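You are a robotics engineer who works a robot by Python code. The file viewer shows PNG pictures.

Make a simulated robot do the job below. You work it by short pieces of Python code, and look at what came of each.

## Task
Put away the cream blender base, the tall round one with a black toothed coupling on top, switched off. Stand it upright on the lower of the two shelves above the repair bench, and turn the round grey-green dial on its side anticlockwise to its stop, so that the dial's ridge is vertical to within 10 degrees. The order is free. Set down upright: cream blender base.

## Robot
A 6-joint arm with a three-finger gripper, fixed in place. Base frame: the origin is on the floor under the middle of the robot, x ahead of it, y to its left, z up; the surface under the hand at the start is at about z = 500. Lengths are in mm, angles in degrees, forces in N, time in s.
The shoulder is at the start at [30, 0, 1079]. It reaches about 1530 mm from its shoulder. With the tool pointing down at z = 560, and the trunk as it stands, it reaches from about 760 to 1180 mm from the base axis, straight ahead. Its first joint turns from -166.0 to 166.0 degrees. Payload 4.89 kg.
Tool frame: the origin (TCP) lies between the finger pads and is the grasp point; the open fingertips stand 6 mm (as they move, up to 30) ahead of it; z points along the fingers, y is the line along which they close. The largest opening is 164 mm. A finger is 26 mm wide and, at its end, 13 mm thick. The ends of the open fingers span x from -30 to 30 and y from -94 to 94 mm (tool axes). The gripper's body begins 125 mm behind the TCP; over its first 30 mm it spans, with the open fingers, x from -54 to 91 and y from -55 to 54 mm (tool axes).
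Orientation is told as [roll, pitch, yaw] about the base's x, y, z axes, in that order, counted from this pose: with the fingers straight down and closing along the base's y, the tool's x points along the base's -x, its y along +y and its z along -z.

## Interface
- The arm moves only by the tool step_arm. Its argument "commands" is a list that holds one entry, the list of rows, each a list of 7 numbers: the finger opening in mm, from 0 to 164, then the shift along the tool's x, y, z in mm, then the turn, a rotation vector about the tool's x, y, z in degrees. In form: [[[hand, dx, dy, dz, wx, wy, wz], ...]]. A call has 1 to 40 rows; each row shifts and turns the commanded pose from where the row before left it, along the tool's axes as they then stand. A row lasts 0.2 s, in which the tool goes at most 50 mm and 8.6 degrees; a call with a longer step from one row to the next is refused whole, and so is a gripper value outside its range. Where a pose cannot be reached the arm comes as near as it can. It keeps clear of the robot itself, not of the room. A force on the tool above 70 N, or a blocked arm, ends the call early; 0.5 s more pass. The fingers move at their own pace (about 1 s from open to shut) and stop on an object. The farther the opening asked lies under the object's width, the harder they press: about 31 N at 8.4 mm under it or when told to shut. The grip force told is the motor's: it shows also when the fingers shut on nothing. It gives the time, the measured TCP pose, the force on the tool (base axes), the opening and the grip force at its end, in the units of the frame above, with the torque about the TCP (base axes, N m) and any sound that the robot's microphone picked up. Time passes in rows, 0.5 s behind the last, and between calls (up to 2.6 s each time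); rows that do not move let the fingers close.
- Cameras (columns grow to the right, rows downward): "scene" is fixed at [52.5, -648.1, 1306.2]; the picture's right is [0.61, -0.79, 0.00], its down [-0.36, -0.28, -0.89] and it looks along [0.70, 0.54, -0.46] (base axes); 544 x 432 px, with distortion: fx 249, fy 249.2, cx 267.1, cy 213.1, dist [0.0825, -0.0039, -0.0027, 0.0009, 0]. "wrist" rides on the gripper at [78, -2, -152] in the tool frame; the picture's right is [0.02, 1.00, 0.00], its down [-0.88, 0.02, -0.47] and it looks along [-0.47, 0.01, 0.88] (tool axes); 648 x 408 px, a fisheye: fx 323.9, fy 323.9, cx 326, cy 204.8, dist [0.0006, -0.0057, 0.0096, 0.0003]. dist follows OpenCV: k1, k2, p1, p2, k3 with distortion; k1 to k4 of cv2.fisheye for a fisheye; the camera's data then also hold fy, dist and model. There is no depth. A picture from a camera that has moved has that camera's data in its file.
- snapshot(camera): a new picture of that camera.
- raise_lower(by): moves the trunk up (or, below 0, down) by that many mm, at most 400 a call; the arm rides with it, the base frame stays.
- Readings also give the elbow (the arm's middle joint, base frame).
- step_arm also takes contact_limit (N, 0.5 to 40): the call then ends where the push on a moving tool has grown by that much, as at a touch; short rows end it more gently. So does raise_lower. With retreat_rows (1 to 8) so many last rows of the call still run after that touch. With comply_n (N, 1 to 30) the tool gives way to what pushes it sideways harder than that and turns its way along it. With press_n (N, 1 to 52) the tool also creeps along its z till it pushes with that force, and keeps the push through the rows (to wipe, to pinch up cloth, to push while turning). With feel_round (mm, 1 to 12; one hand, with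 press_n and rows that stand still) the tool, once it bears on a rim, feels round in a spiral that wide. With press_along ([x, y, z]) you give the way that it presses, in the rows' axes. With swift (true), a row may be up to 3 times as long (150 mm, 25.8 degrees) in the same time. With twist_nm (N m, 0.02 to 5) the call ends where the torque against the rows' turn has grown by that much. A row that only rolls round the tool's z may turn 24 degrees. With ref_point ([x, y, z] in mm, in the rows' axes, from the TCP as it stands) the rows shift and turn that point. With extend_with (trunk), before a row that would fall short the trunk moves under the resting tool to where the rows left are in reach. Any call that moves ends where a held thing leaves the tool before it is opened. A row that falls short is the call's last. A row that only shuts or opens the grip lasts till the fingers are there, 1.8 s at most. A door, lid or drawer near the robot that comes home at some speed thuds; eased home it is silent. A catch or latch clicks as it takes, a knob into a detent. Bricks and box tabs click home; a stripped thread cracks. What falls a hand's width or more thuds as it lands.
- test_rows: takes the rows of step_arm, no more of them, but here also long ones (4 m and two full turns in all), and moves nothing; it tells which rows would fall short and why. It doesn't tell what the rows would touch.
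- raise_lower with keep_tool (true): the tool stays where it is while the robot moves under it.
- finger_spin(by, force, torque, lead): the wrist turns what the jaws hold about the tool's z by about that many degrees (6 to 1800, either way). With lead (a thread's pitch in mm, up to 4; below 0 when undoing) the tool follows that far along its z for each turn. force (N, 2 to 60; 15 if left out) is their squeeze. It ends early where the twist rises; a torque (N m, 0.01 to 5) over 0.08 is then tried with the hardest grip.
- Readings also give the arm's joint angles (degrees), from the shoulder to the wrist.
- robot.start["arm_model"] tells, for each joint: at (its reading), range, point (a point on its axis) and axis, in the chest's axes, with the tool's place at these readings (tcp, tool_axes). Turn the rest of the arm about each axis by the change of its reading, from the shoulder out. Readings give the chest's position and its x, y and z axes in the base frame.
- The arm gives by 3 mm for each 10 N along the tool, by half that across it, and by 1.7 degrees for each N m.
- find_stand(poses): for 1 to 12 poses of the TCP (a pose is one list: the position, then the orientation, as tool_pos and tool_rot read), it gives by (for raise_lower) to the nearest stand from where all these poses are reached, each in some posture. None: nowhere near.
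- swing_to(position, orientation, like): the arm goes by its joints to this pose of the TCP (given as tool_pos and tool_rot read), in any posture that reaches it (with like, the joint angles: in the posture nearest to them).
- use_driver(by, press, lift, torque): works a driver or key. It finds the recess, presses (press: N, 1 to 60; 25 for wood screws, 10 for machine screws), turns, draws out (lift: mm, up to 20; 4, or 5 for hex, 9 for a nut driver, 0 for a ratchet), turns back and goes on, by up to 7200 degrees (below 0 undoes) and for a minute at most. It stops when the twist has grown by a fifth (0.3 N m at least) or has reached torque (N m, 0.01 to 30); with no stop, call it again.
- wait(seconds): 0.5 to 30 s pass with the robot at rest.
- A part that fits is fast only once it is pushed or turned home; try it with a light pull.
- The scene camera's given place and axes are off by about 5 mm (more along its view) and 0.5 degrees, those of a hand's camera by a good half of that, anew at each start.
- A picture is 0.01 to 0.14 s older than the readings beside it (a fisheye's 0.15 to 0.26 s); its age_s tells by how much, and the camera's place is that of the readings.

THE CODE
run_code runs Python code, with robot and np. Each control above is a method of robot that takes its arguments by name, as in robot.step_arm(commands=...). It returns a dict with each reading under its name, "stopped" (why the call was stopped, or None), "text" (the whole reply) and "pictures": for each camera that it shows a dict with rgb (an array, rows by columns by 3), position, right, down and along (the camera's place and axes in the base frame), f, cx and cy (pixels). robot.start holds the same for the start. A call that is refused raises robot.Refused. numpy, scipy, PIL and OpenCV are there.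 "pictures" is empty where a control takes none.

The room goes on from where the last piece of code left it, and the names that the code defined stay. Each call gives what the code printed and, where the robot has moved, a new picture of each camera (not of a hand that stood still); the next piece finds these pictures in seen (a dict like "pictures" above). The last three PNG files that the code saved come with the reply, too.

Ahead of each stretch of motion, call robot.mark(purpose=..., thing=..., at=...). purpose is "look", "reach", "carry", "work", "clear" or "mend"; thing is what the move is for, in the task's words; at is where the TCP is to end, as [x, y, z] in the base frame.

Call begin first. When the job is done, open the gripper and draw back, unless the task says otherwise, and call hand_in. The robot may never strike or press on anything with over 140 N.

Request:
begin()

```text
The code runs in /workdir/runs/start0.
t: 0.0
tool_pos: [840.3, 153.8, 1060.3]
tool_rot: [-0.1, 0.0, 0.0]
ft_force: [1.0, 0.8, 1.2]
ft_torque: [0.02, 0.01, 0.05]
gripper_width: 163.7
grasp_force: 0.1
joint angles: [-10.7, 24.3, 0.0, 118.6, 0.0, 90.0, 10.7]
elbow: [271.8, 44.6, 1619.2]
trunk travel left (down, up): [-126.0, 264.0]
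chest position: [0.9, 0.2, 1079.3]
chest axes: [[1.0, 0.0, 0.0], [0.0, 1.0, 0.0], [0.0, 0.0, 1.0]]
at 0 s; pictures: scene, wrist
```

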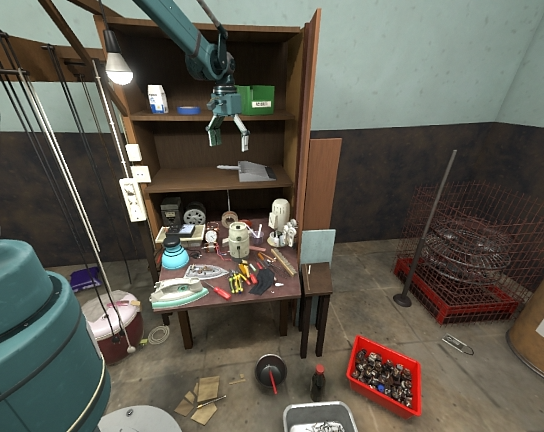

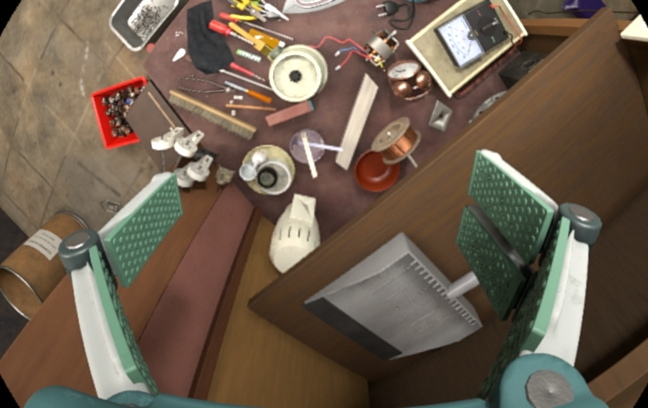

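```python
from PIL import Image
import cv2, json
print(robot.start.keys())
print(robot.start['arm_model'])
for k,p in robot.start['pictures'].items():
    print(k,{a:b for a,b in p.items() if a!='rgb'})
s=robot.start['pictures']['scene']['rgb']; w=robot.start['pictures']['wrist']['rgb']
def crop(img,x0,y0,x1,y1,sc,name):
    Image.fromarray(img[y0:y1,x0:x1]).resize(((x1-x0)*sc,(y1-y0)*sc),Image.LANCZOS).save(name)
crop(s,140,180,340,320,6,'a.png')
crop(s,100,0,360,220,5,'b.png')
crop(w,200,0,450,200,5,'c.png')
```

```text
dict_keys(['stopped', 'text', 't', 'tool_pos', 'tool_rot', 'ft_force', 'ft_torque', 'gripper_width', 'grasp_force', 'joint angles', 'elbow', 'trunk travel left (down, up)', 'chest position', 'chest axes', 'pictures', 'arm_model'])
{'at': [-10.72, 24.33, 0.0, 118.56, 0.0, 90.0, 10.72], 'range': [[-164.0, 164.0], [-52.0, 84.0], [0.0, 0.0], [28.0, 167.0], [-164.0, 164.0], [-115.0, 115.0], [-172.0, 172.0]], 'point': [[30.0, 0.0, -178.0], [30.0, 0.0, 0.0], [102.0, 13.6, 162.0], [270.0, 45.4, 540.2], [742.2, 134.9, 278.5], [840.4, 153.5, 278.5], [840.4, 153.5, 213.5]], 'axis': [[0.0, 0.0, -1.0], [0.0, 0.0, 0.0], [0.0, 0.0, 0.0], [0.0, 0.0, 0.0], [0.9825, 0.1861, 0.0], [-0.1861, 0.9825, 0.0], [0.0001, 0.0, -1.0]], 'slides': [False, False, False, False, False, False, False], 'tcp': [840.4, 153.5, -18.5], 'tool_axes': [[-1.0, 0.0, -0.0001], [0.0, 1.0, 0.0], [0.0001, 0.0, -1.0]]}
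scene {'position': array([  52.5, -648.1, 1306.2]), 'right': array([ 0.6125, -0.7904,  0.    ]), 'down': array([-0.3643, -0.2823, -0.8875]), 'along': array([ 0.7015,  0.5436, -0.4609]), 'f': 249.0, 'cx': 267.1, 'cy': 213.1, 'fy': 249.2, 'dist': array([ 0.0825, -0.0039, -0.0027,  0.0009,  0.    ]), 'model': 'radial', 'age_s': 0.046}
wrist {'position': array([ 763.7,  152.7, 1213.3]), 'right': array([-2.160e-02,  9.998e-01, -7.000e-04]), 'down': array([0.8806, 0.0193, 0.4736]), 'along': array([ 0.4736,  0.0096, -0.8808]), 'f': 323.9, 'cx': 326.0, 'cy': 204.8, 'fy': 323.9, 'dist': array([ 0.0006, -0.0057,  0.0096,  0.0003]), 'model': 'fisheye', 'age_s': 0.166}
at 0 s; pictures: a.png, b.png, c.png
```

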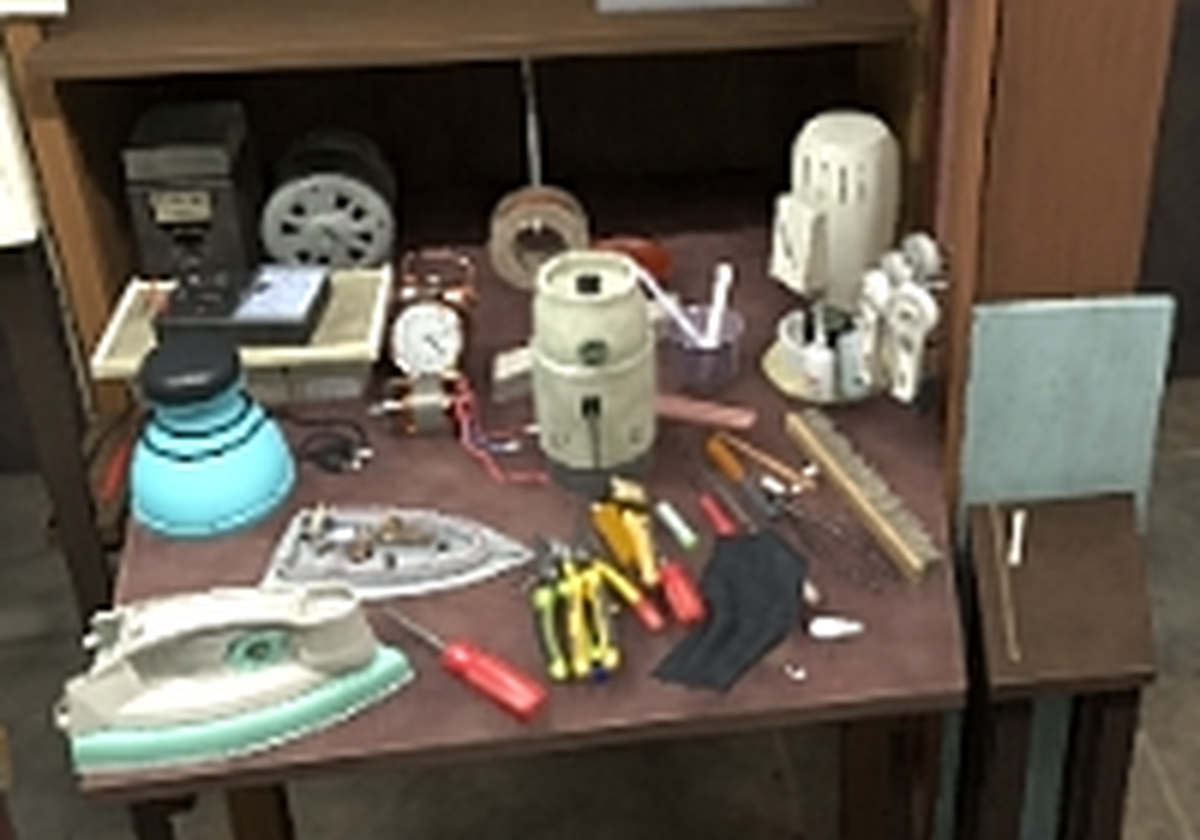

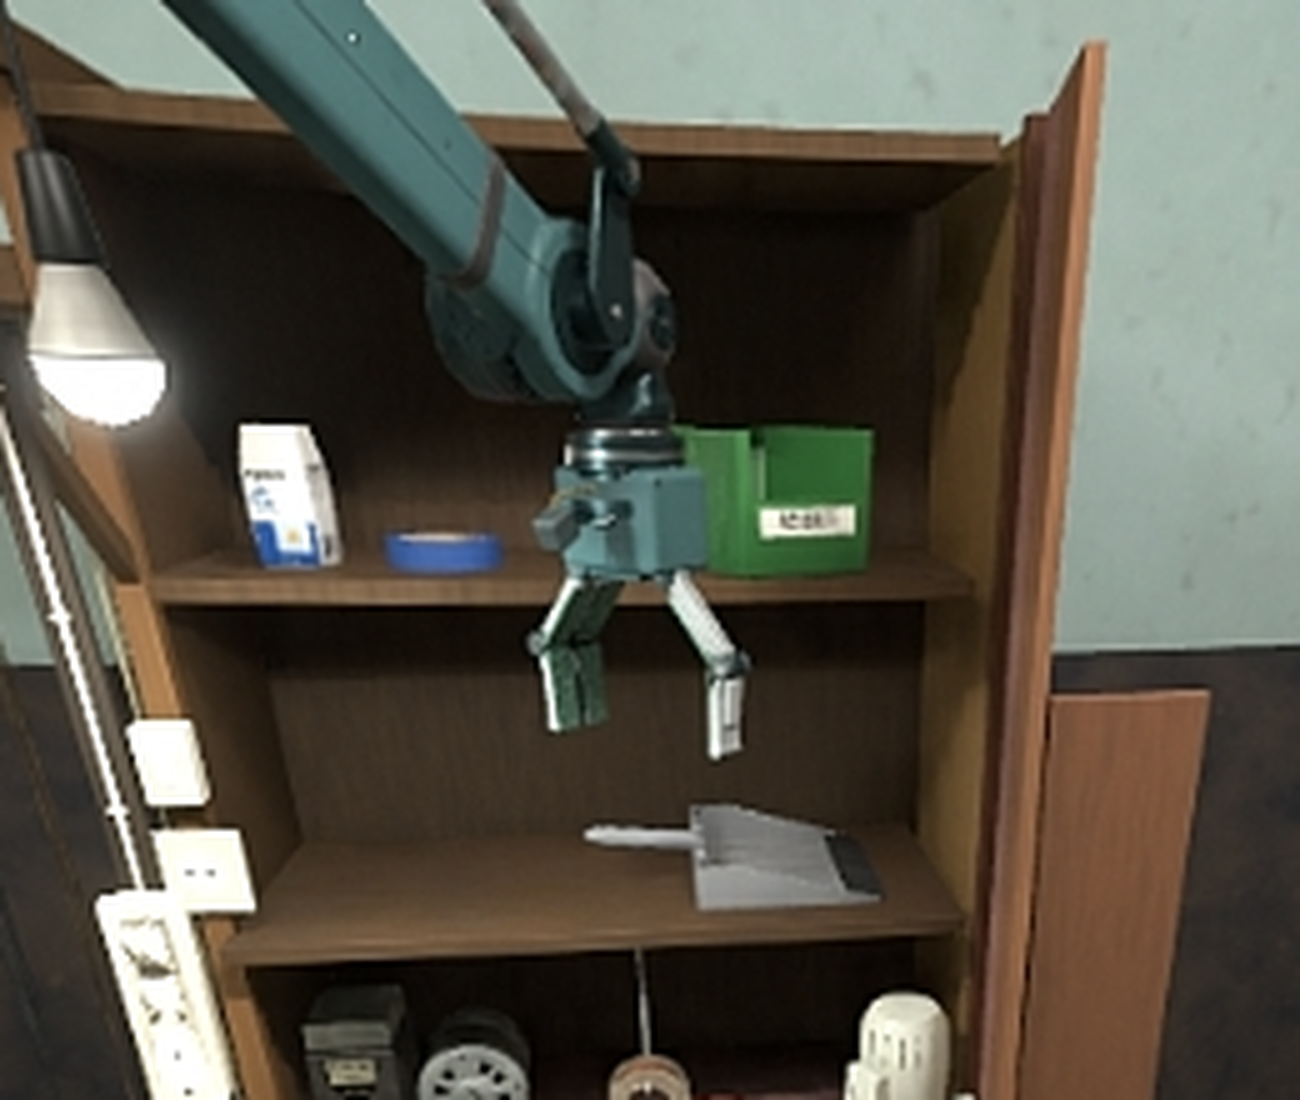

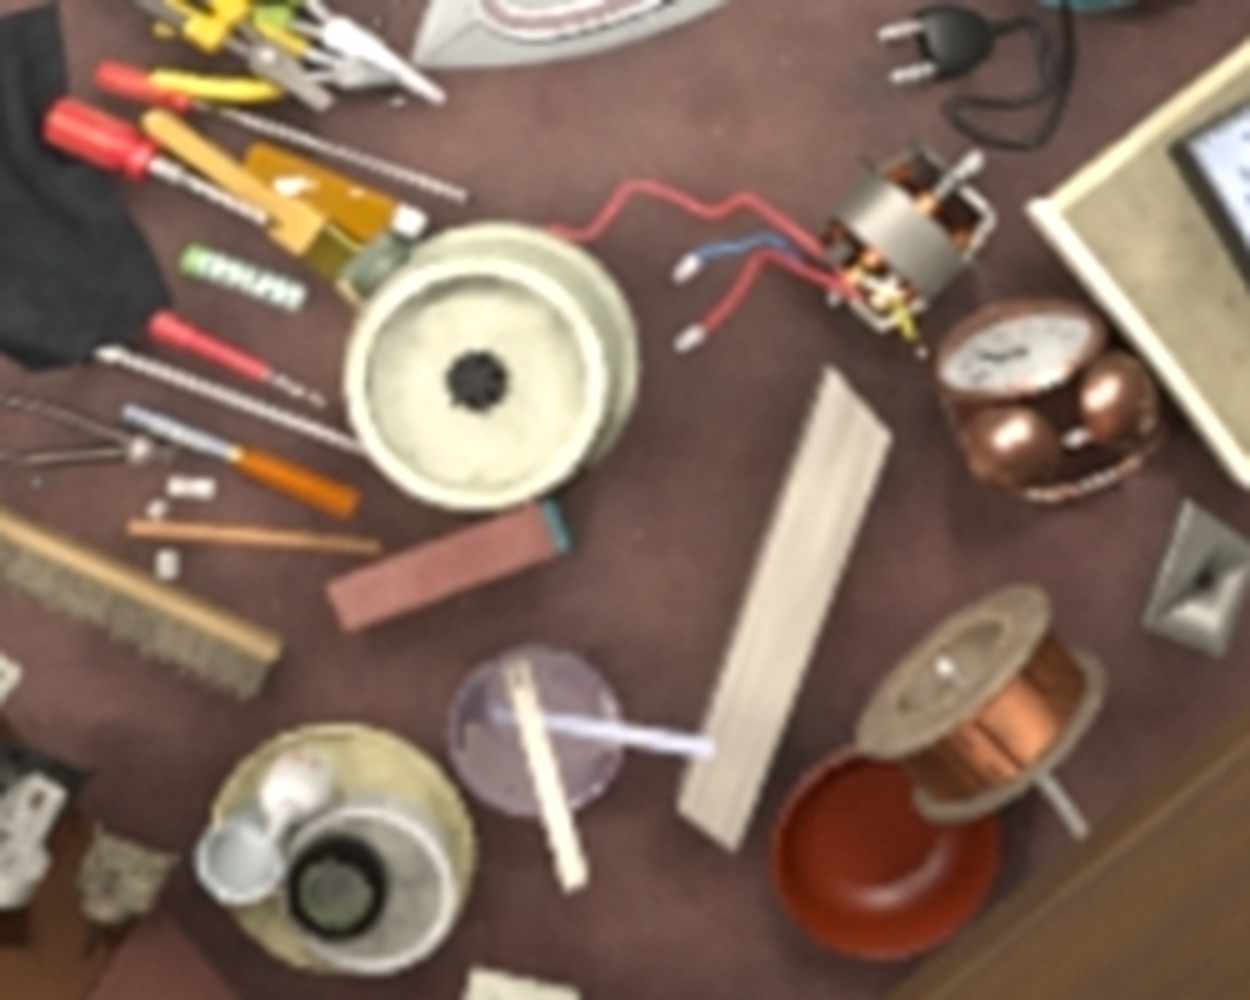

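```python
from scipy.spatial.transform import Rotation as Rot
def KD(p):
    return np.array([[p['f'],0,p['cx']],[0,p['fy'],p['cy']],[0,0,1.]]), np.array(p['dist'],float)
def ray(p,u,v):
    K,D=KD(p); pt=np.array([[[u,v]]],float)
    if p['model']=='fisheye': n=cv2.fisheye.undistortPoints(pt,K,D)[0,0]
    else: n=cv2.undistortPointsIter(pt,K,D,None,None,(3,100,1e-9))[0,0]
    d=n[0]*p['right']+n[1]*p['down']+p['along']
    return p['position'],d/np.linalg.norm(d)
def proj(p,P):
    K,D=KD(p); P=np.atleast_2d(np.array(P,float))
    c=(P-p['position'])@np.array([p['right'],p['down'],p['along']]).T
    if p['model']=='fisheye':
        r=np.hypot(c[:,0],c[:,1]); th=np.arctan2(r,c[:,2]); td=th*(1+D[0]*th**2+D[1]*th**4+D[2]*th**6+D[3]*th**8)
        return np.c_[K[0,0]*td*c[:,0]/r+K[0,2],K[1,1]*td*c[:,1]/r+K[1,2]]
    return cv2.projectPoints(c,np.zeros(3),np.zeros(3),K,D)[0][:,0]
def tri(*obs):
    A=np.zeros((3,3));b=np.zeros(3);rs=[]
    for p,u,v in obs:
        o,d=ray(p,u,v);M=np.eye(3)-np.outer(d,d);A+=M;b+=M@o;rs.append((o,M))
    X=np.linalg.solve(A,b)
    return X.round(1),[round(float(np.linalg.norm(M@(X-o))),1) for o,M in rs]
def onz(p,u,v,z):
    o,d=ray(p,u,v);return (o+d*(z-o[2])/d[2]).round(1)
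S0=robot.start['pictures']['scene'];W0=robot.start['pictures']['wrist']
def avg(cam,n=8):
    ps=[robot.snapshot(camera=cam)['pictures'][cam] for i in range(n)]
    p=dict(ps[-1]);p['rgb']=np.mean([q['rgb'].astype(float) for q in ps],0).round().astype(np.uint8);return p
S0=avg('scene');W0=avg('wrist')
from PIL import ImageDraw
def crop(img,x0,y0,x1,y1,sc,name,grid=10,pts=None,gamma=1):
    a=img[y0:y1,x0:x1]
    if gamma!=1: a=(255*(a/255.)**gamma).astype(np.uint8)
    im=Image.fromarray(a).resize(((x1-x0)*sc,(y1-y0)*sc),Image.BICUBIC);d=ImageDraw.Draw(im)
    for x in range(-(-x0//grid)*grid,x1,grid):
        X=(x-x0+.5)*sc;d.line([X,0,X,8],fill=(255,255,0));d.text((X+2,8),str(x),fill=(255,255,0))
    for y in range(-(-y0//grid)*grid,y1,grid):
        Y=(y-y0+.5)*sc;d.line([0,Y,8,Y],fill=(255,255,0));d.text((10,Y-4),str(y),fill=(255,255,0))
    if pts is not None:
        for u,v in pts:
            X=(u-x0+.5)*sc;Y=(v-y0+.5)*sc;d.ellipse([X-1.5,Y-1.5,X+1.5,Y+1.5],fill=(255,0,0))
    im.save(name)
crop(S0['rgb'],210,210,270,270,16,'a.png',5)
crop(W0['rgb'],260,35,340,110,14,'b.png',5)
crop(W0['rgb'],0,0,648,408,2,'c.png',50,gamma=0.7)
print(tri((S0,237.7,227),(W0,295,75.5)))
print(robot.snapshot(camera='scene')['text'])
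```

```text
(array([807.5, 109.3, 680.3]), [9.1, 9.1])
taken
at 0 s; pictures: a.png, b.png, c.png
```

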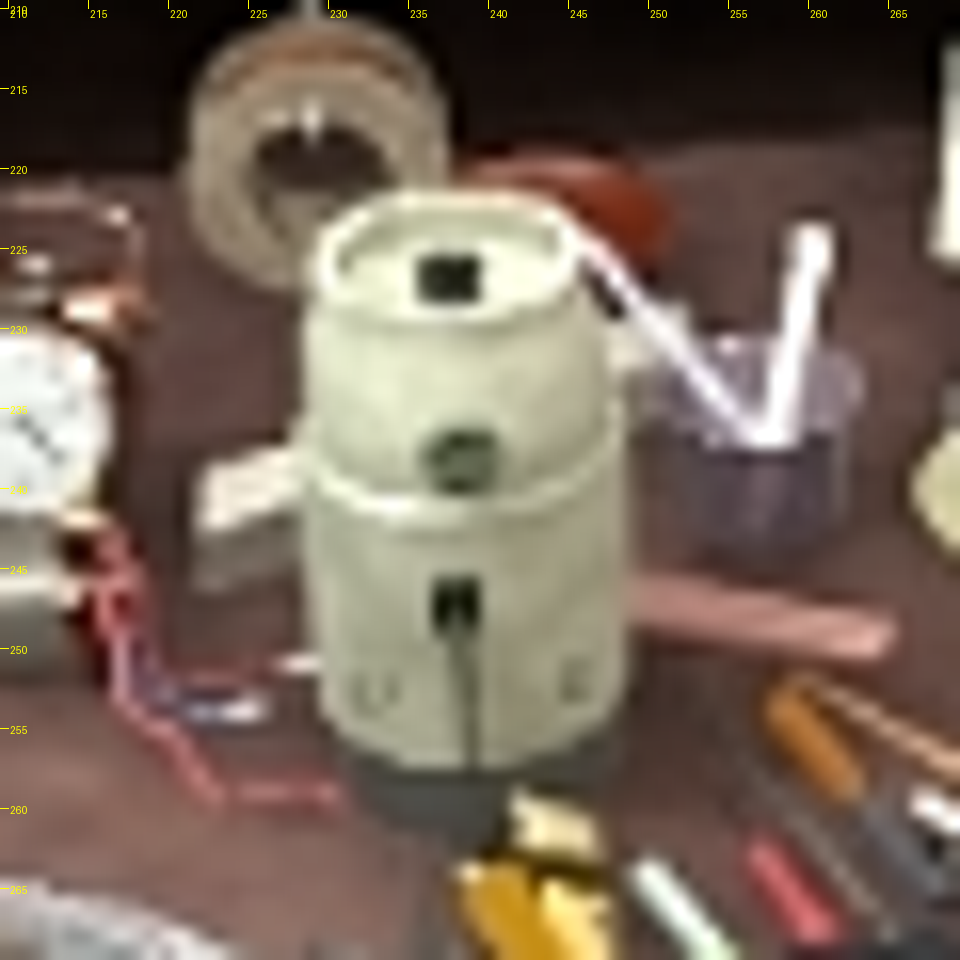

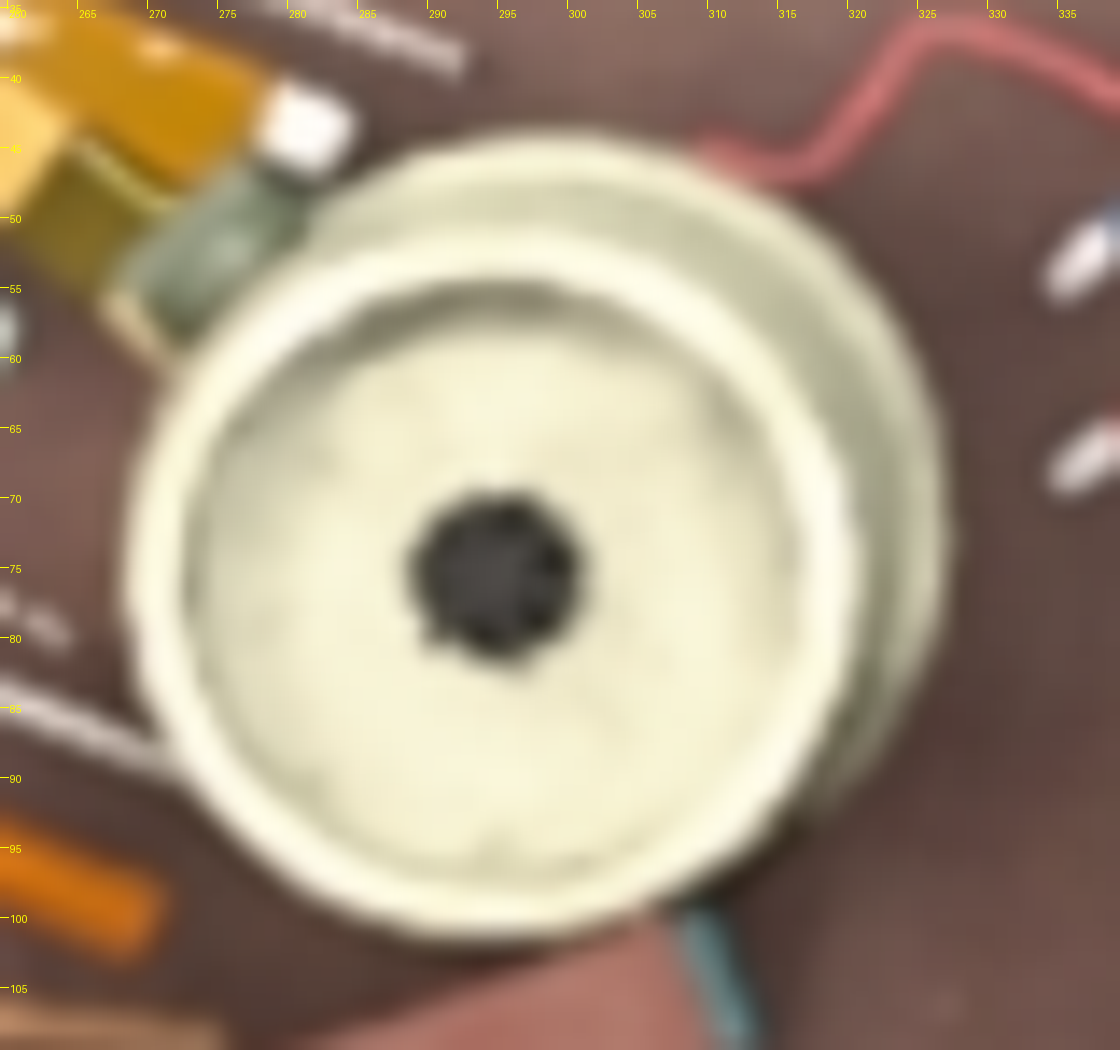

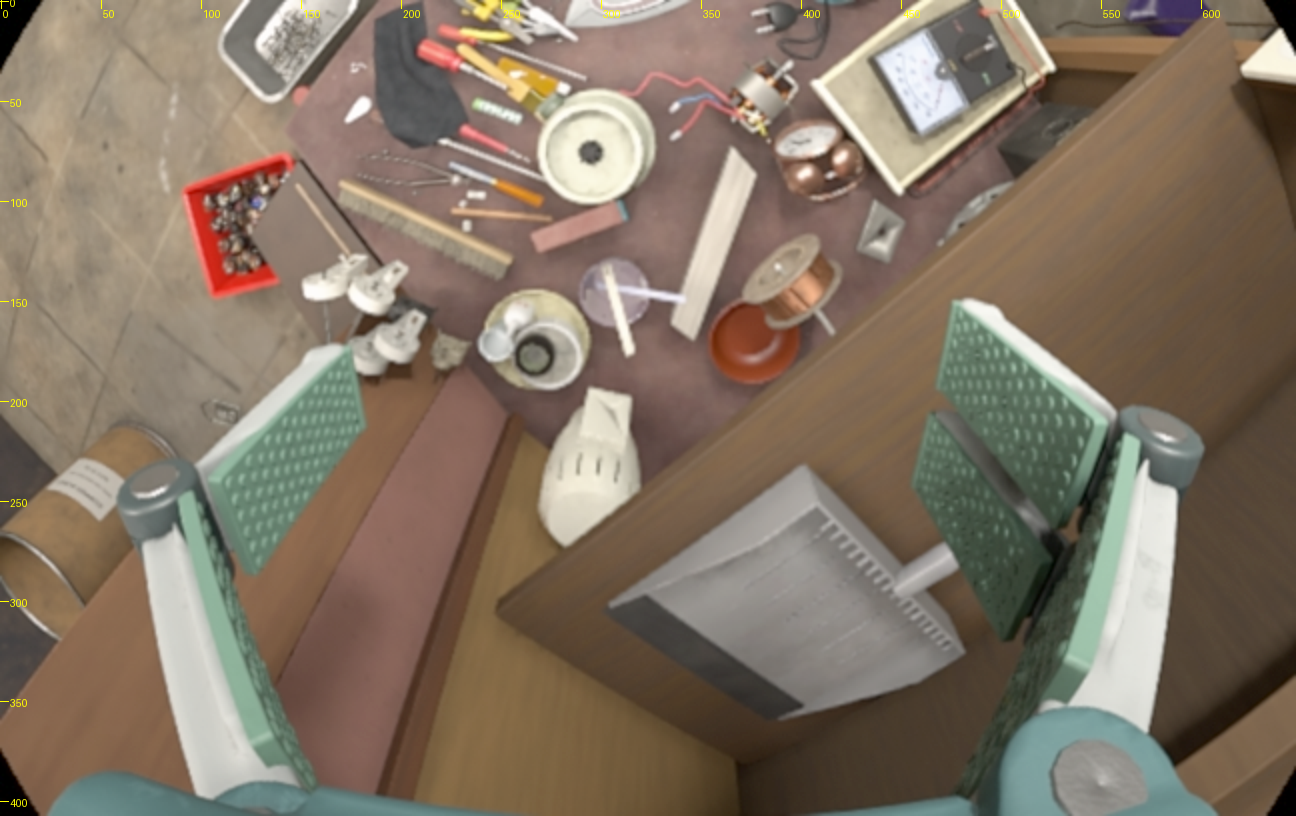

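```python
crop(S0['rgb'],110,95,310,205,7,'a.png',10,gamma=0.7)
crop(S0['rgb'],190,80,260,160,14,'b.png',5,gamma=0.8)
crop(S0['rgb'],200,195,320,305,10,'c.png',10,gamma=0.8)
print(proj(S0,[[840.3,153.8,1060.3],[840.3,153.8-88,1054.3],[840.3-17,153.8+88,1054.3],[840.3+17,153.8+88,1054.3]]))
print(proj(W0,[[840.3,153.8,1060.3],[840.3-13,153.8-82,1054.3],[840.3+13,153.8-82,1054.3],[840.3-30,153.8+82,1054.3],[840.3+30,153.8+82,1054.3]]))
```

```text
[[232.63609016 145.71530573]
 [247.72423561 150.14400721]
 [216.10959492 144.92271027]
 [221.67095412 143.67003633]]
[[325.15251889 195.36198561]
 [180.36416643 167.8218749 ]
 [187.65395536 208.20896001]
 [475.69440613 145.30952855]
 [455.14252926 237.00638312]]
at 0 s; pictures: a.png, b.png, c.png
```

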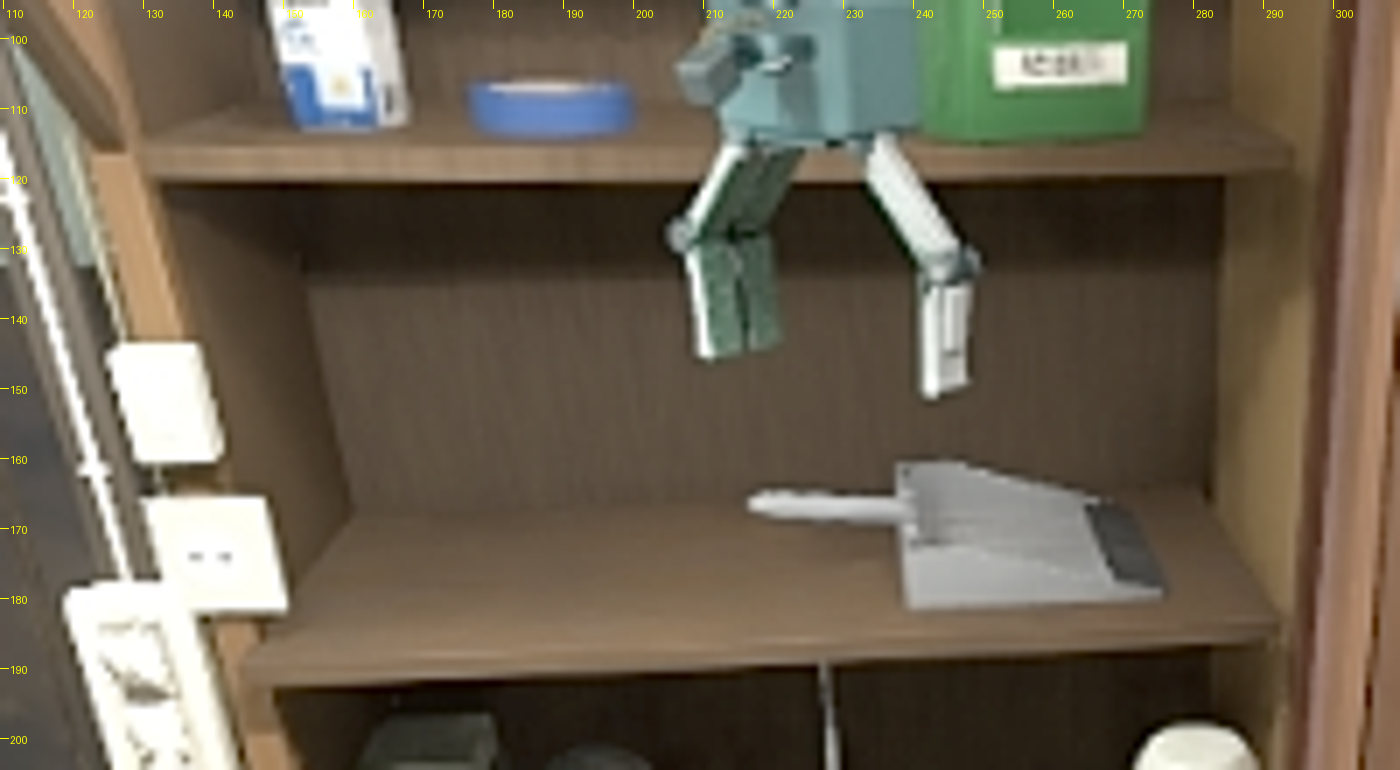

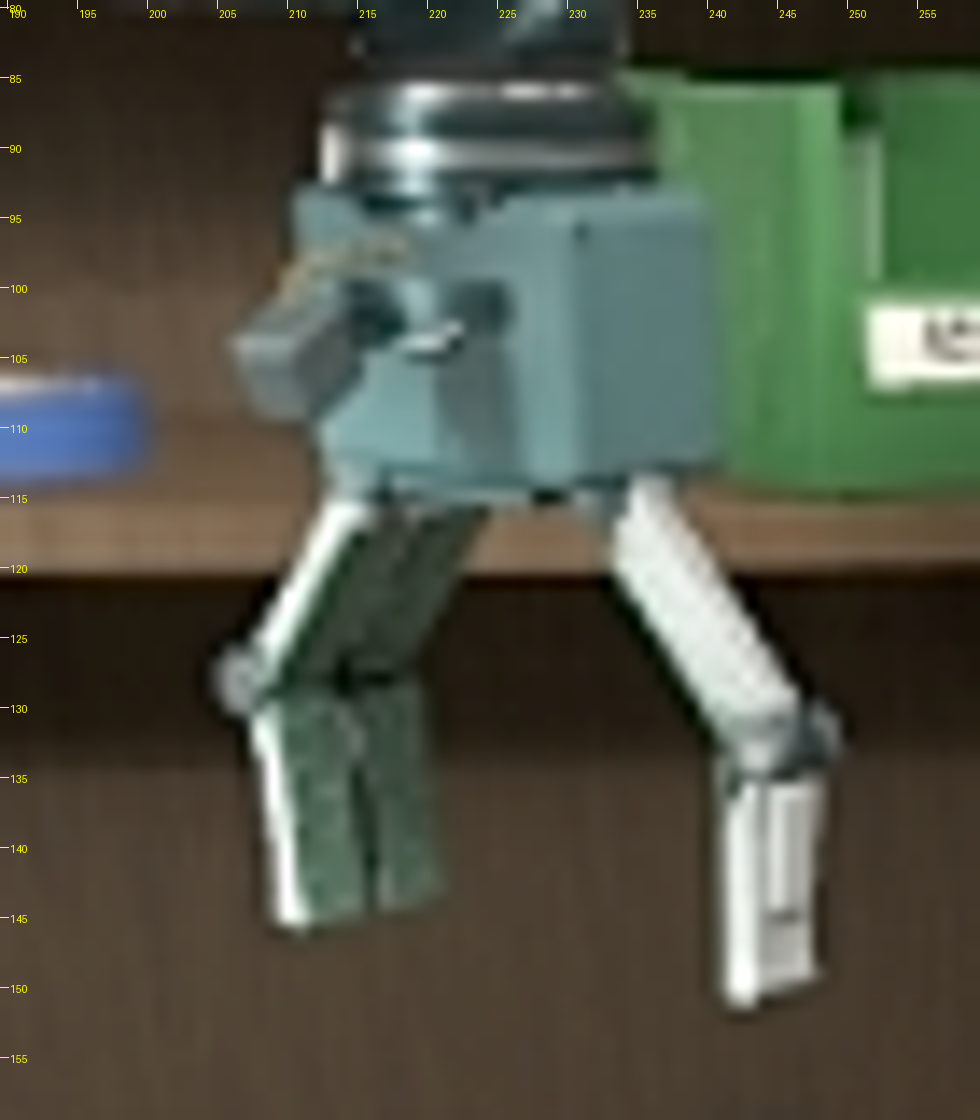

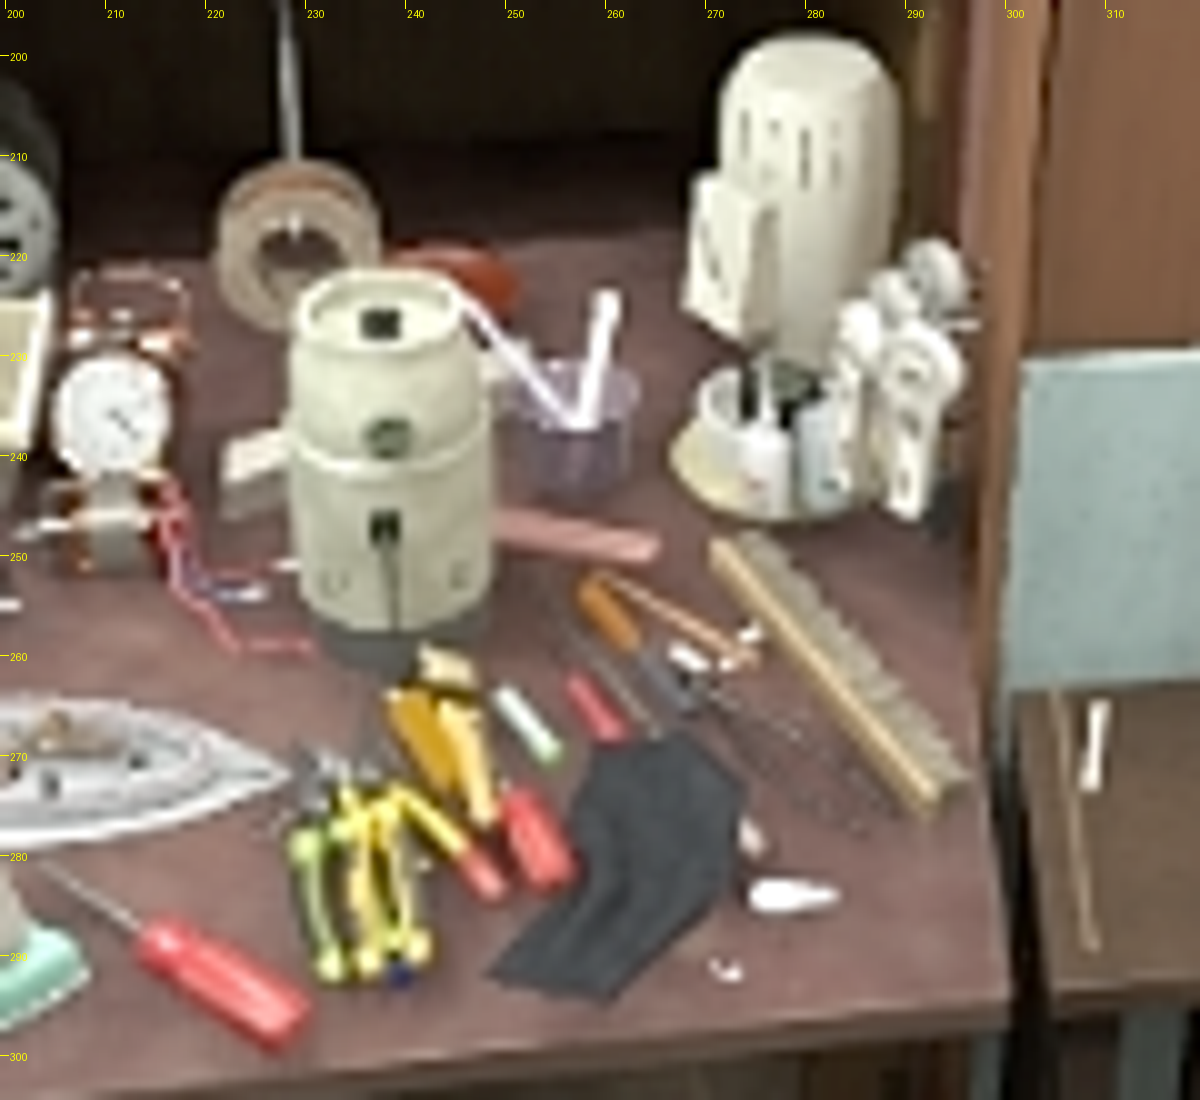

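```python
from scipy.optimize import least_squares
def adj(p,x):
    q=dict(p);B=np.array([p['right'],p['down'],p['along']]).T
    B2=B@Rot.from_rotvec(np.radians(x[3:6])).as_matrix()
    q['position']=p['position']+B@x[:3];q['right'],q['down'],q['along']=B2.T;return q
M={'shelfRF':((292,183),(248.3,303.3)),'shelfRB':((281.5,164),(368.8,380.8)),'lip':((276,179.5),(303.8,302.8)),'dustb':((239,181.3),(402.8,232.3)),
'coup':((237.5,226),(294.8,75.7)),'cone':((283.3,284),(172.3,60.8)),'straw':((260.3,224),(314.8,176)),'w1':((225,253.7),(336.5,53)),'w2':((228.5,251),(337,67.5)),
'benchFR':((300.5,294),(143.8,63.8)),'wirebend':((222.8,259),(326,36.5)),'dial':((238.3,238.5),(273,50.5))}
tips=np.array([[840.3,153.8-88,1054.3],[840.3-17,153.8+88,1054.3],[840.3+17,153.8+88,1054.3]]);tobs=np.array([[244.3,150.3],[212.2,145.3],[217.7,144.0]])
X0=np.array([tri((S0,*a),(W0,*b))[0] for a,b in M.values()])
def res(x):
    s=adj(S0,x[:6]);w=adj(W0,x[6:12]);X=x[12:].reshape(-1,3)
    r=[(proj(s,X)-np.array([a for a,b in M.values()])).ravel()/0.6,(proj(w,X)-np.array([b for a,b in M.values()])).ravel()/0.8,(proj(s,tips)-tobs).ravel()/0.5,
       x[:3]/5,x[3:6]/.5,x[6:9]/3,x[9:12]/.3]
    return np.concatenate(r)
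o=least_squares(res,np.r_[np.zeros(12),X0.ravel()],loss='soft_l1')
print(o.x[:12].round(2),o.cost)
xs=o.x[:6];xw=o.x[6:12]
S=adj(S0,xs);W=adj(W0,xw)
for k,(a,b) in M.items(): print(k,tri((S,*a),(W,*b)))
```

```text
[ 0.41 -0.35  1.1   0.04  0.75  0.25  1.01 -0.12 -1.89  0.01  0.1  -0.07] 3.0083387107391593
shelfRF (array([1177.7,   25.6,  817.9]), [0.4, 0.4])
shelfRB (array([1430. ,  267.1,  822.6]), [1.1, 1.1])
lip (array([1166.2,  125.2,  820.5]), [0.3, 0.3])
dustb (array([1018.3,  274.2,  819.6]), [0.6, 0.6])
coup (array([813.4, 105. , 684.9]), [0.2, 0.2])
cone (array([ 780. , -194.6,  505.4]), [0.7, 0.7])
straw (array([1032.4,  136.7,  585. ]), [0.3, 0.3])
w1 (array([779.6, 176.3, 505.7]), [0.2, 0.2])
w2 (array([810.4, 179.3, 504.2]), [1.3, 1.3])
benchFR (array([ 780.1, -280.6,  496.6]), [2.2, 2.2])
wirebend (array([743.3, 154. , 504. ]), [0.8, 0.8])
dial (array([772.1,  64.2, 649.5]), [0.1, 0.1])
at 0 s; pictures: none, as the robot has not moved
```

```python
for n,uv in dict(LF=(144.5,189.3),LB=(160,167.3),RF=(292,183),RB=(281.5,164),mid=(220,186.5),handle=(216.5,166.5)).items(): print(n,onz(S,*uv,820))
print('handle',onz(S,216.5,166.5,865),onz(S,216.5,166.5,880))
for uv in [(248.3,303.3),(350,219),(400,178),(470,122),(550,53),(600,11)]: print(uv,onz(W,*uv,820))
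print('bench',onz(S,153,311,500),onz(S,300.5,294,500))
print(tri((S,237.5,166.8),(W,449,292)))
```

```text
LF [635.3 565.6 820. ]
LB [894.7 838.7 820. ]
RF [1173.8   23.   820. ]
RB [1440.4  273.2  820. ]
mid [896.5 298.8 820. ]
handle [1131.5  578.   820. ]
handle [1031.7  464.5  865. ] [998.4 426.7 880. ]
(248.3, 303.3) [1175.    26.6  820. ]
(350, 219) [997.  193.4 820. ]
(400, 178) [931.5 257.7 820. ]
(470, 122) [846.3 346.  820. ]
(550, 53) [731.3 460.5 820. ]
(600, 11) [642.9 553.  820. ]
bench [355.  139.7 500. ] [ 779.3 -283.1  500. ]
(array([1095.3,  352.5,  869.8]), [1.4, 1.4])
at 0 s; pictures: none, as the robot has not moved
```

```python
U=np.array([1,1,0])/2**.5;V=np.array([-1,1,0])/2**.5;Z=np.array([0,0,1.])
def uvz(P): return np.array([P@U,P@V,P[2]]).round(1)
def xyz(u,v,z): return u*U+v*V+z*Z
def onu(p,a,b,u):
    o,d=ray(p,a,b);return o+d*(u-o@U)/(d@U)
for n,uv in dict(upL_top=(131,115.5),upL_bot=(132,120.3),upM_bot=(195,120.5),upM_top=(195,115.5),upR=(293,119.3),lowbot=(200,190.8),sock=(150.5,181.5),sock2=(147.5,165.3),sock3=(141,160)).items(): print(n,uvz(onu(S,*uv,845)))
print('shadow back',uvz(onu(S,195,134,1212)),'shadow bench',uvz(onz(S,255,218.5,500)))
o,d=ray(S,119.5,71);o,d1=ray(S,105.5,71);o,d2=ray(S,133,72)
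ang=np.arccos(d1@d2)
for t in range(600,1500,100):
    P=o+d*t;print(t,P.round(),uvz(P),'dia',round(ang*t),'r',round(np.hypot(P[0]-30,P[1])),'az',round(np.degrees(np.arctan2(P[1],P[0]-30))))
crop(S0['rgb'],0,0,200,240,5,'a.png',20,gamma=0.7)
C=np.array([813.4,105,0])
def circ(c,r,z,n=40): 
    a=np.linspace(0,2*np.pi,n,endpoint=False);return np.c_[c[0]+r*np.cos(a),c[1]+r*np.sin(a),np.full(n,z)]
rings=np.vstack([circ(C,42,690),circ(C,53,625),circ(C,55,525),circ(C,50,500)])
crop(S0['rgb'],210,210,270,270,16,'b.png',5,pts=proj(S,rings))
crop(W0['rgb'],260,35,340,110,14,'c.png',5,pts=proj(W,rings))
```

```text
upL_top [ 845.   -74.1 1163.8]
upL_bot [ 845.   -73.1 1144.5]
upM_bot [ 845.  -339.4 1145.6]
upM_top [ 845.  -342.4 1166.6]
upR [ 845.  -800.9 1145.9]
lowbot [ 845.  -317.5  800.9]
sock [845.  -87.  861.6]
sock2 [845.  -91.  943.6]
sock3 [845.  -68.2 969.7]
shadow back [1212.  -283.2 1023.3] shadow bench [1052.2 -622.4  500. ]
600 [ 322. -111. 1315.] [ 149.2 -306.6 1315. ] dia 43 r 313 az -21
700 [ 367.  -22. 1316.] [ 244.1 -275.  1316.4] dia 50 r 338 az -4
800 [ 412.   68. 1318.] [ 338.9 -243.4 1317.9] dia 57 r 388 az 10
900 [ 457.  157. 1319.] [ 433.8 -211.9 1319.4] dia 64 r 455 az 20
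1000 [ 501.  246. 1321.] [ 528.7 -180.3 1320.9] dia 71 r 532 az 28
1100 [ 546.  336. 1322.] [ 623.6 -148.7 1322.4] dia 78 r 616 az 33
1200 [ 591.  425. 1324.] [ 718.4 -117.2 1323.9] dia 85 r 704 az 37
1300 [ 636.  515. 1325.] [ 813.3  -85.6 1325.4] dia 92 r 795 az 40
1400 [ 680.  604. 1327.] [ 908.2  -54.1 1326.9] dia 100 r 888 az 43
at 0 s; pictures: a.png, b.png, c.png
```

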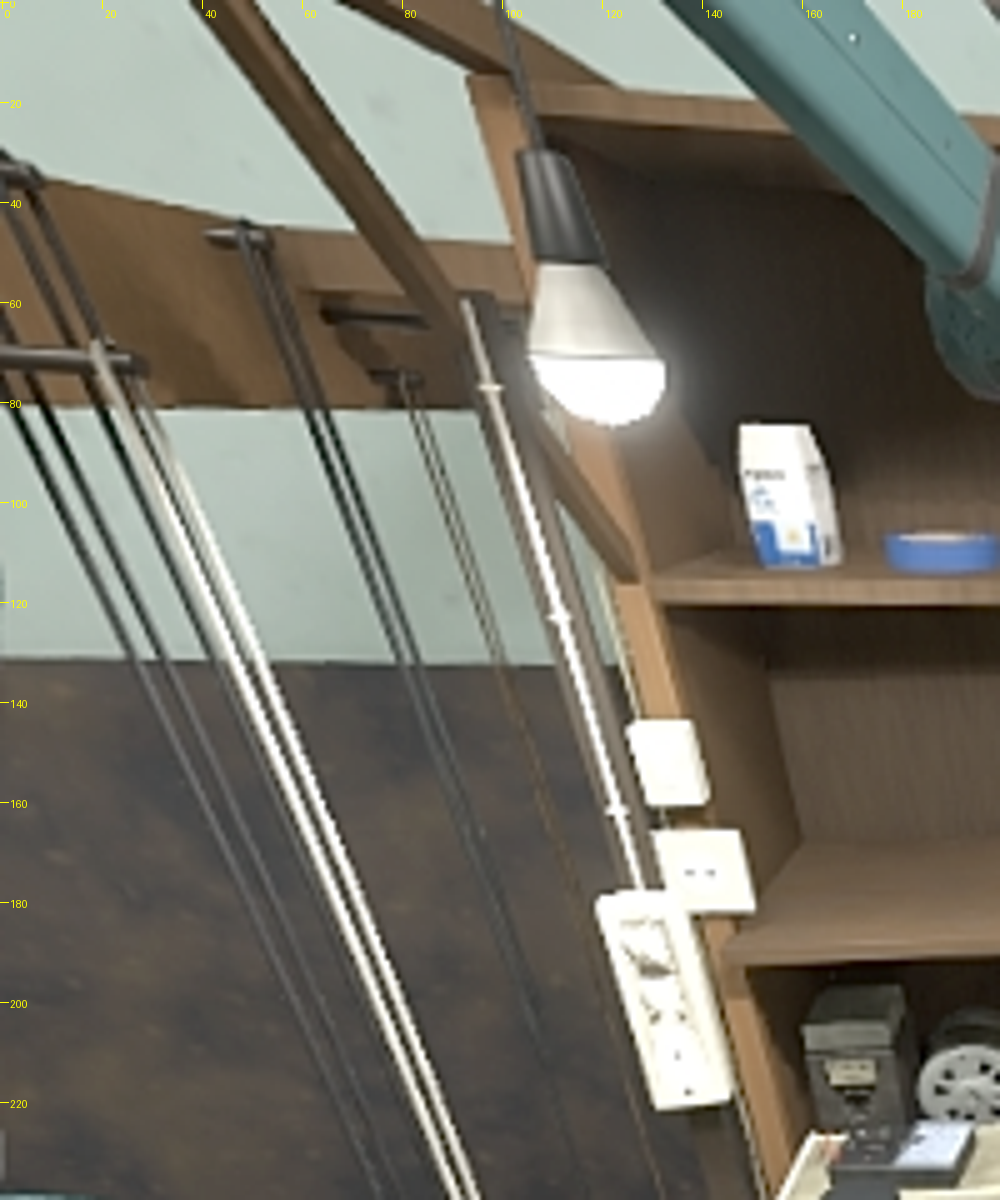

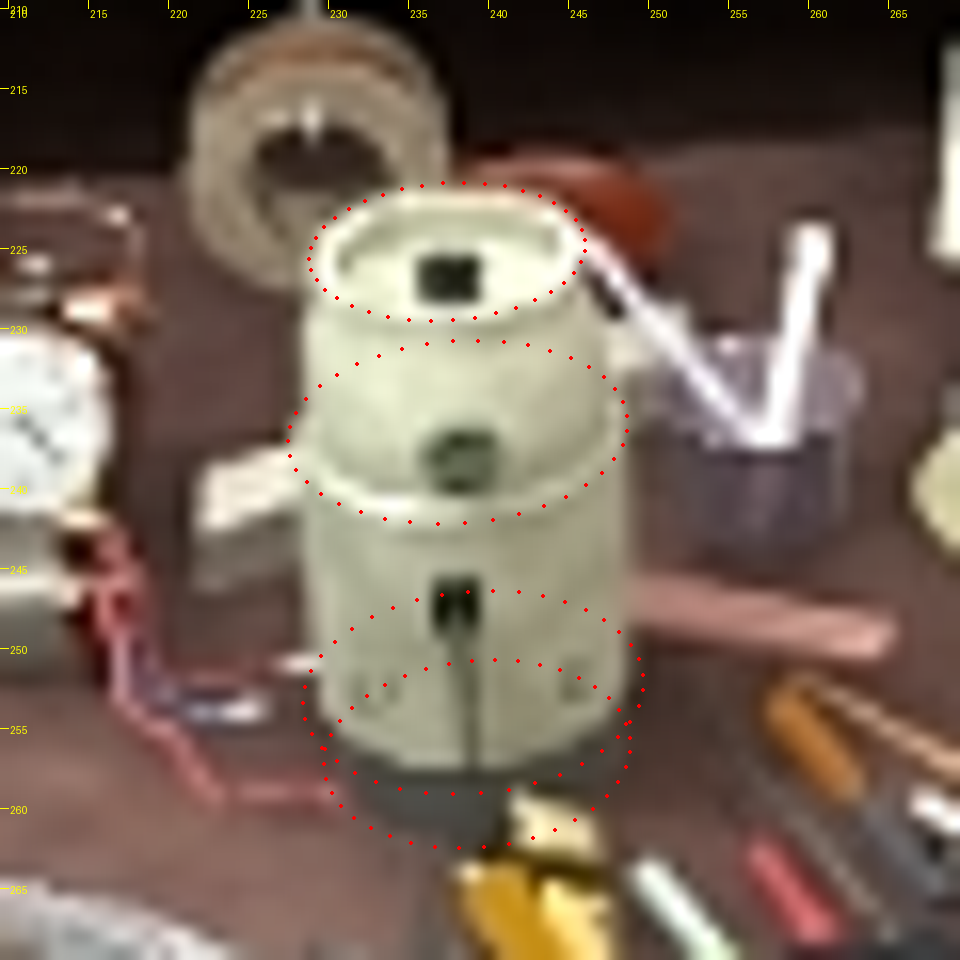

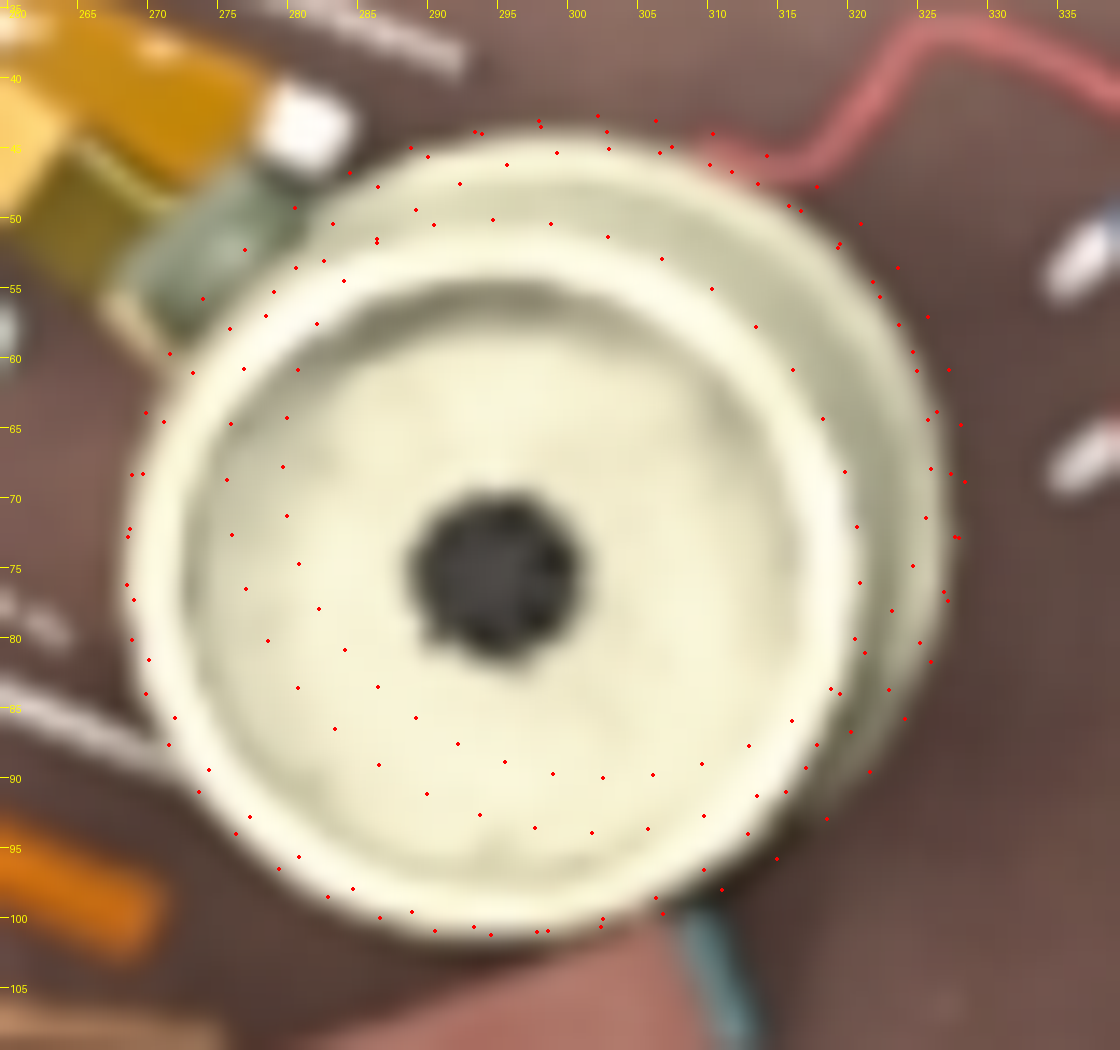

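```python
R0=np.diag([-1.,1,-1])
def R_of(rpy): return Rot.from_euler('xyz',rpy,degrees=True).as_matrix()@R0
def rpy_of(R): return Rot.from_matrix(R@R0.T).as_euler('xyz',degrees=True)
def Rtool(az,p,roll=0):
    a,p=np.radians([az,p]);z=np.array([np.cos(a)*np.cos(p),np.sin(a)*np.cos(p),-np.sin(p)])
    x=Z-z*(Z@z);x/=np.linalg.norm(x);R=np.c_[x,np.cross(z,x),z]
    return R@Rot.from_euler('z',roll,degrees=True).as_matrix()
def pose(P,R): return [float(a) for a in np.r_[P,rpy_of(R)]]
def rows_from(P,R,seq):
    rows=[]
    for g,P2,R2 in seq:
        rows.append([float(g)]+[float(a) for a in R.T@(P2-P)]+[float(a) for a in Rot.from_matrix(R.T@R2).as_rotvec(degrees=True)]);P,R=P2,R2
    return rows
def slerp(Ra,Rb,t): return Ra@Rot.from_rotvec(Rot.from_matrix(Ra.T@Rb).as_rotvec()*t).as_matrix()
def bez(pts,t):
    pts=[np.array(p,float) for p in pts]
    while len(pts)>1: pts=[a*(1-t)+b*t for a,b in zip(pts[:-1],pts[1:])]
    return pts[0]
def ease(n,k=3):
    w=np.minimum(np.minimum(np.arange(1,n+1),np.arange(n,0,-1)),k).astype(float);return np.cumsum(w)/w.sum()
def mx(rows):
    a=np.array(rows);return len(a),np.linalg.norm(a[:,1:4],axis=1).max().round(1),np.linalg.norm(a[:,4:],axis=1).max().round(1)
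def wc(P,R):
    w=P-297*R[:,2];return w.round(),'r',round(np.hypot(w[0]-30,w[1])),'az',round(np.degrees(np.arctan2(w[1],w[0]-30)),1),'u',round(w@U)
Rg=Rtool(85,20);G=np.array([813.5,105,592.])
PL=xyz(922,-320,912);Rp=Rtool(88,20)
Rd=Rtool(48,0);Dp=xyz(922,-320,968)-Rd[:,2]*85
ps=[(G-130*Rg[:,2],Rg),(G,Rg),(PL,Rp),(Dp-50*Rd[:,2],Rd),(Dp,Rd),(Dp,Rtool(48,0,-90))]
for P,R in ps: print(np.round(pose(P,R),1),wc(P,R))
print(robot.find_stand(poses=[pose(*p) for p in ps])['text'])
print('white things',tri((S,291,231),(W,163,143)),tri((S,293,222),(W,185,178)))
```

```text
[802.9 -16.7 636.5   0.   70.  -95. ] (array([ 779., -295.,  738.]), 'r', 804, 'az', np.float64(-21.5), 'u', 342)
[813.5 105.  592.    0.   70.  -95. ] (array([ 789., -173.,  694.]), 'r', 779, 'az', np.float64(-12.8), 'u', 436)
[878.2 425.7 912.    0.   70.  -92. ] (array([ 868.,  147., 1014.]), 'r', 851, 'az', np.float64(9.9), 'u', 718)
code7:30: UserWarning: Gimbal lock detected. Setting third angle to zero since it is not possible to uniquely determine all angles.
  for P,R in ps: print(np.round(pose(P,R),1),wc(P,R))
[787.9 325.4 968.  132.   90.    0. ] (array([589., 105., 968.]), 'r', 569, 'az', np.float64(10.6), 'u', 491)
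[821.4 362.5 968.  132.   90.    0. ] (array([623., 142., 968.]), 'r', 609, 'az', np.float64(13.5), 'u', 541)
[821.4 362.5 968.   90.    0.  -42. ] (array([623., 142., 968.]), 'r', 609, 'az', np.float64(13.5), 'u', 541)
code7:31: UserWarning: Gimbal lock detected. Setting third angle to zero since it is not possible to uniquely determine all angles.
  print(robot.find_stand(poses=[pose(*p) for p in ps])['text'])
by: -100.0
white things (array([ 920.9, -137.7,  694.4]), [1.2, 1.2]) (array([ 991.2, -102.9,  697.9]), [1.0, 1.0])
at 0 s; pictures: scene, wrist
```

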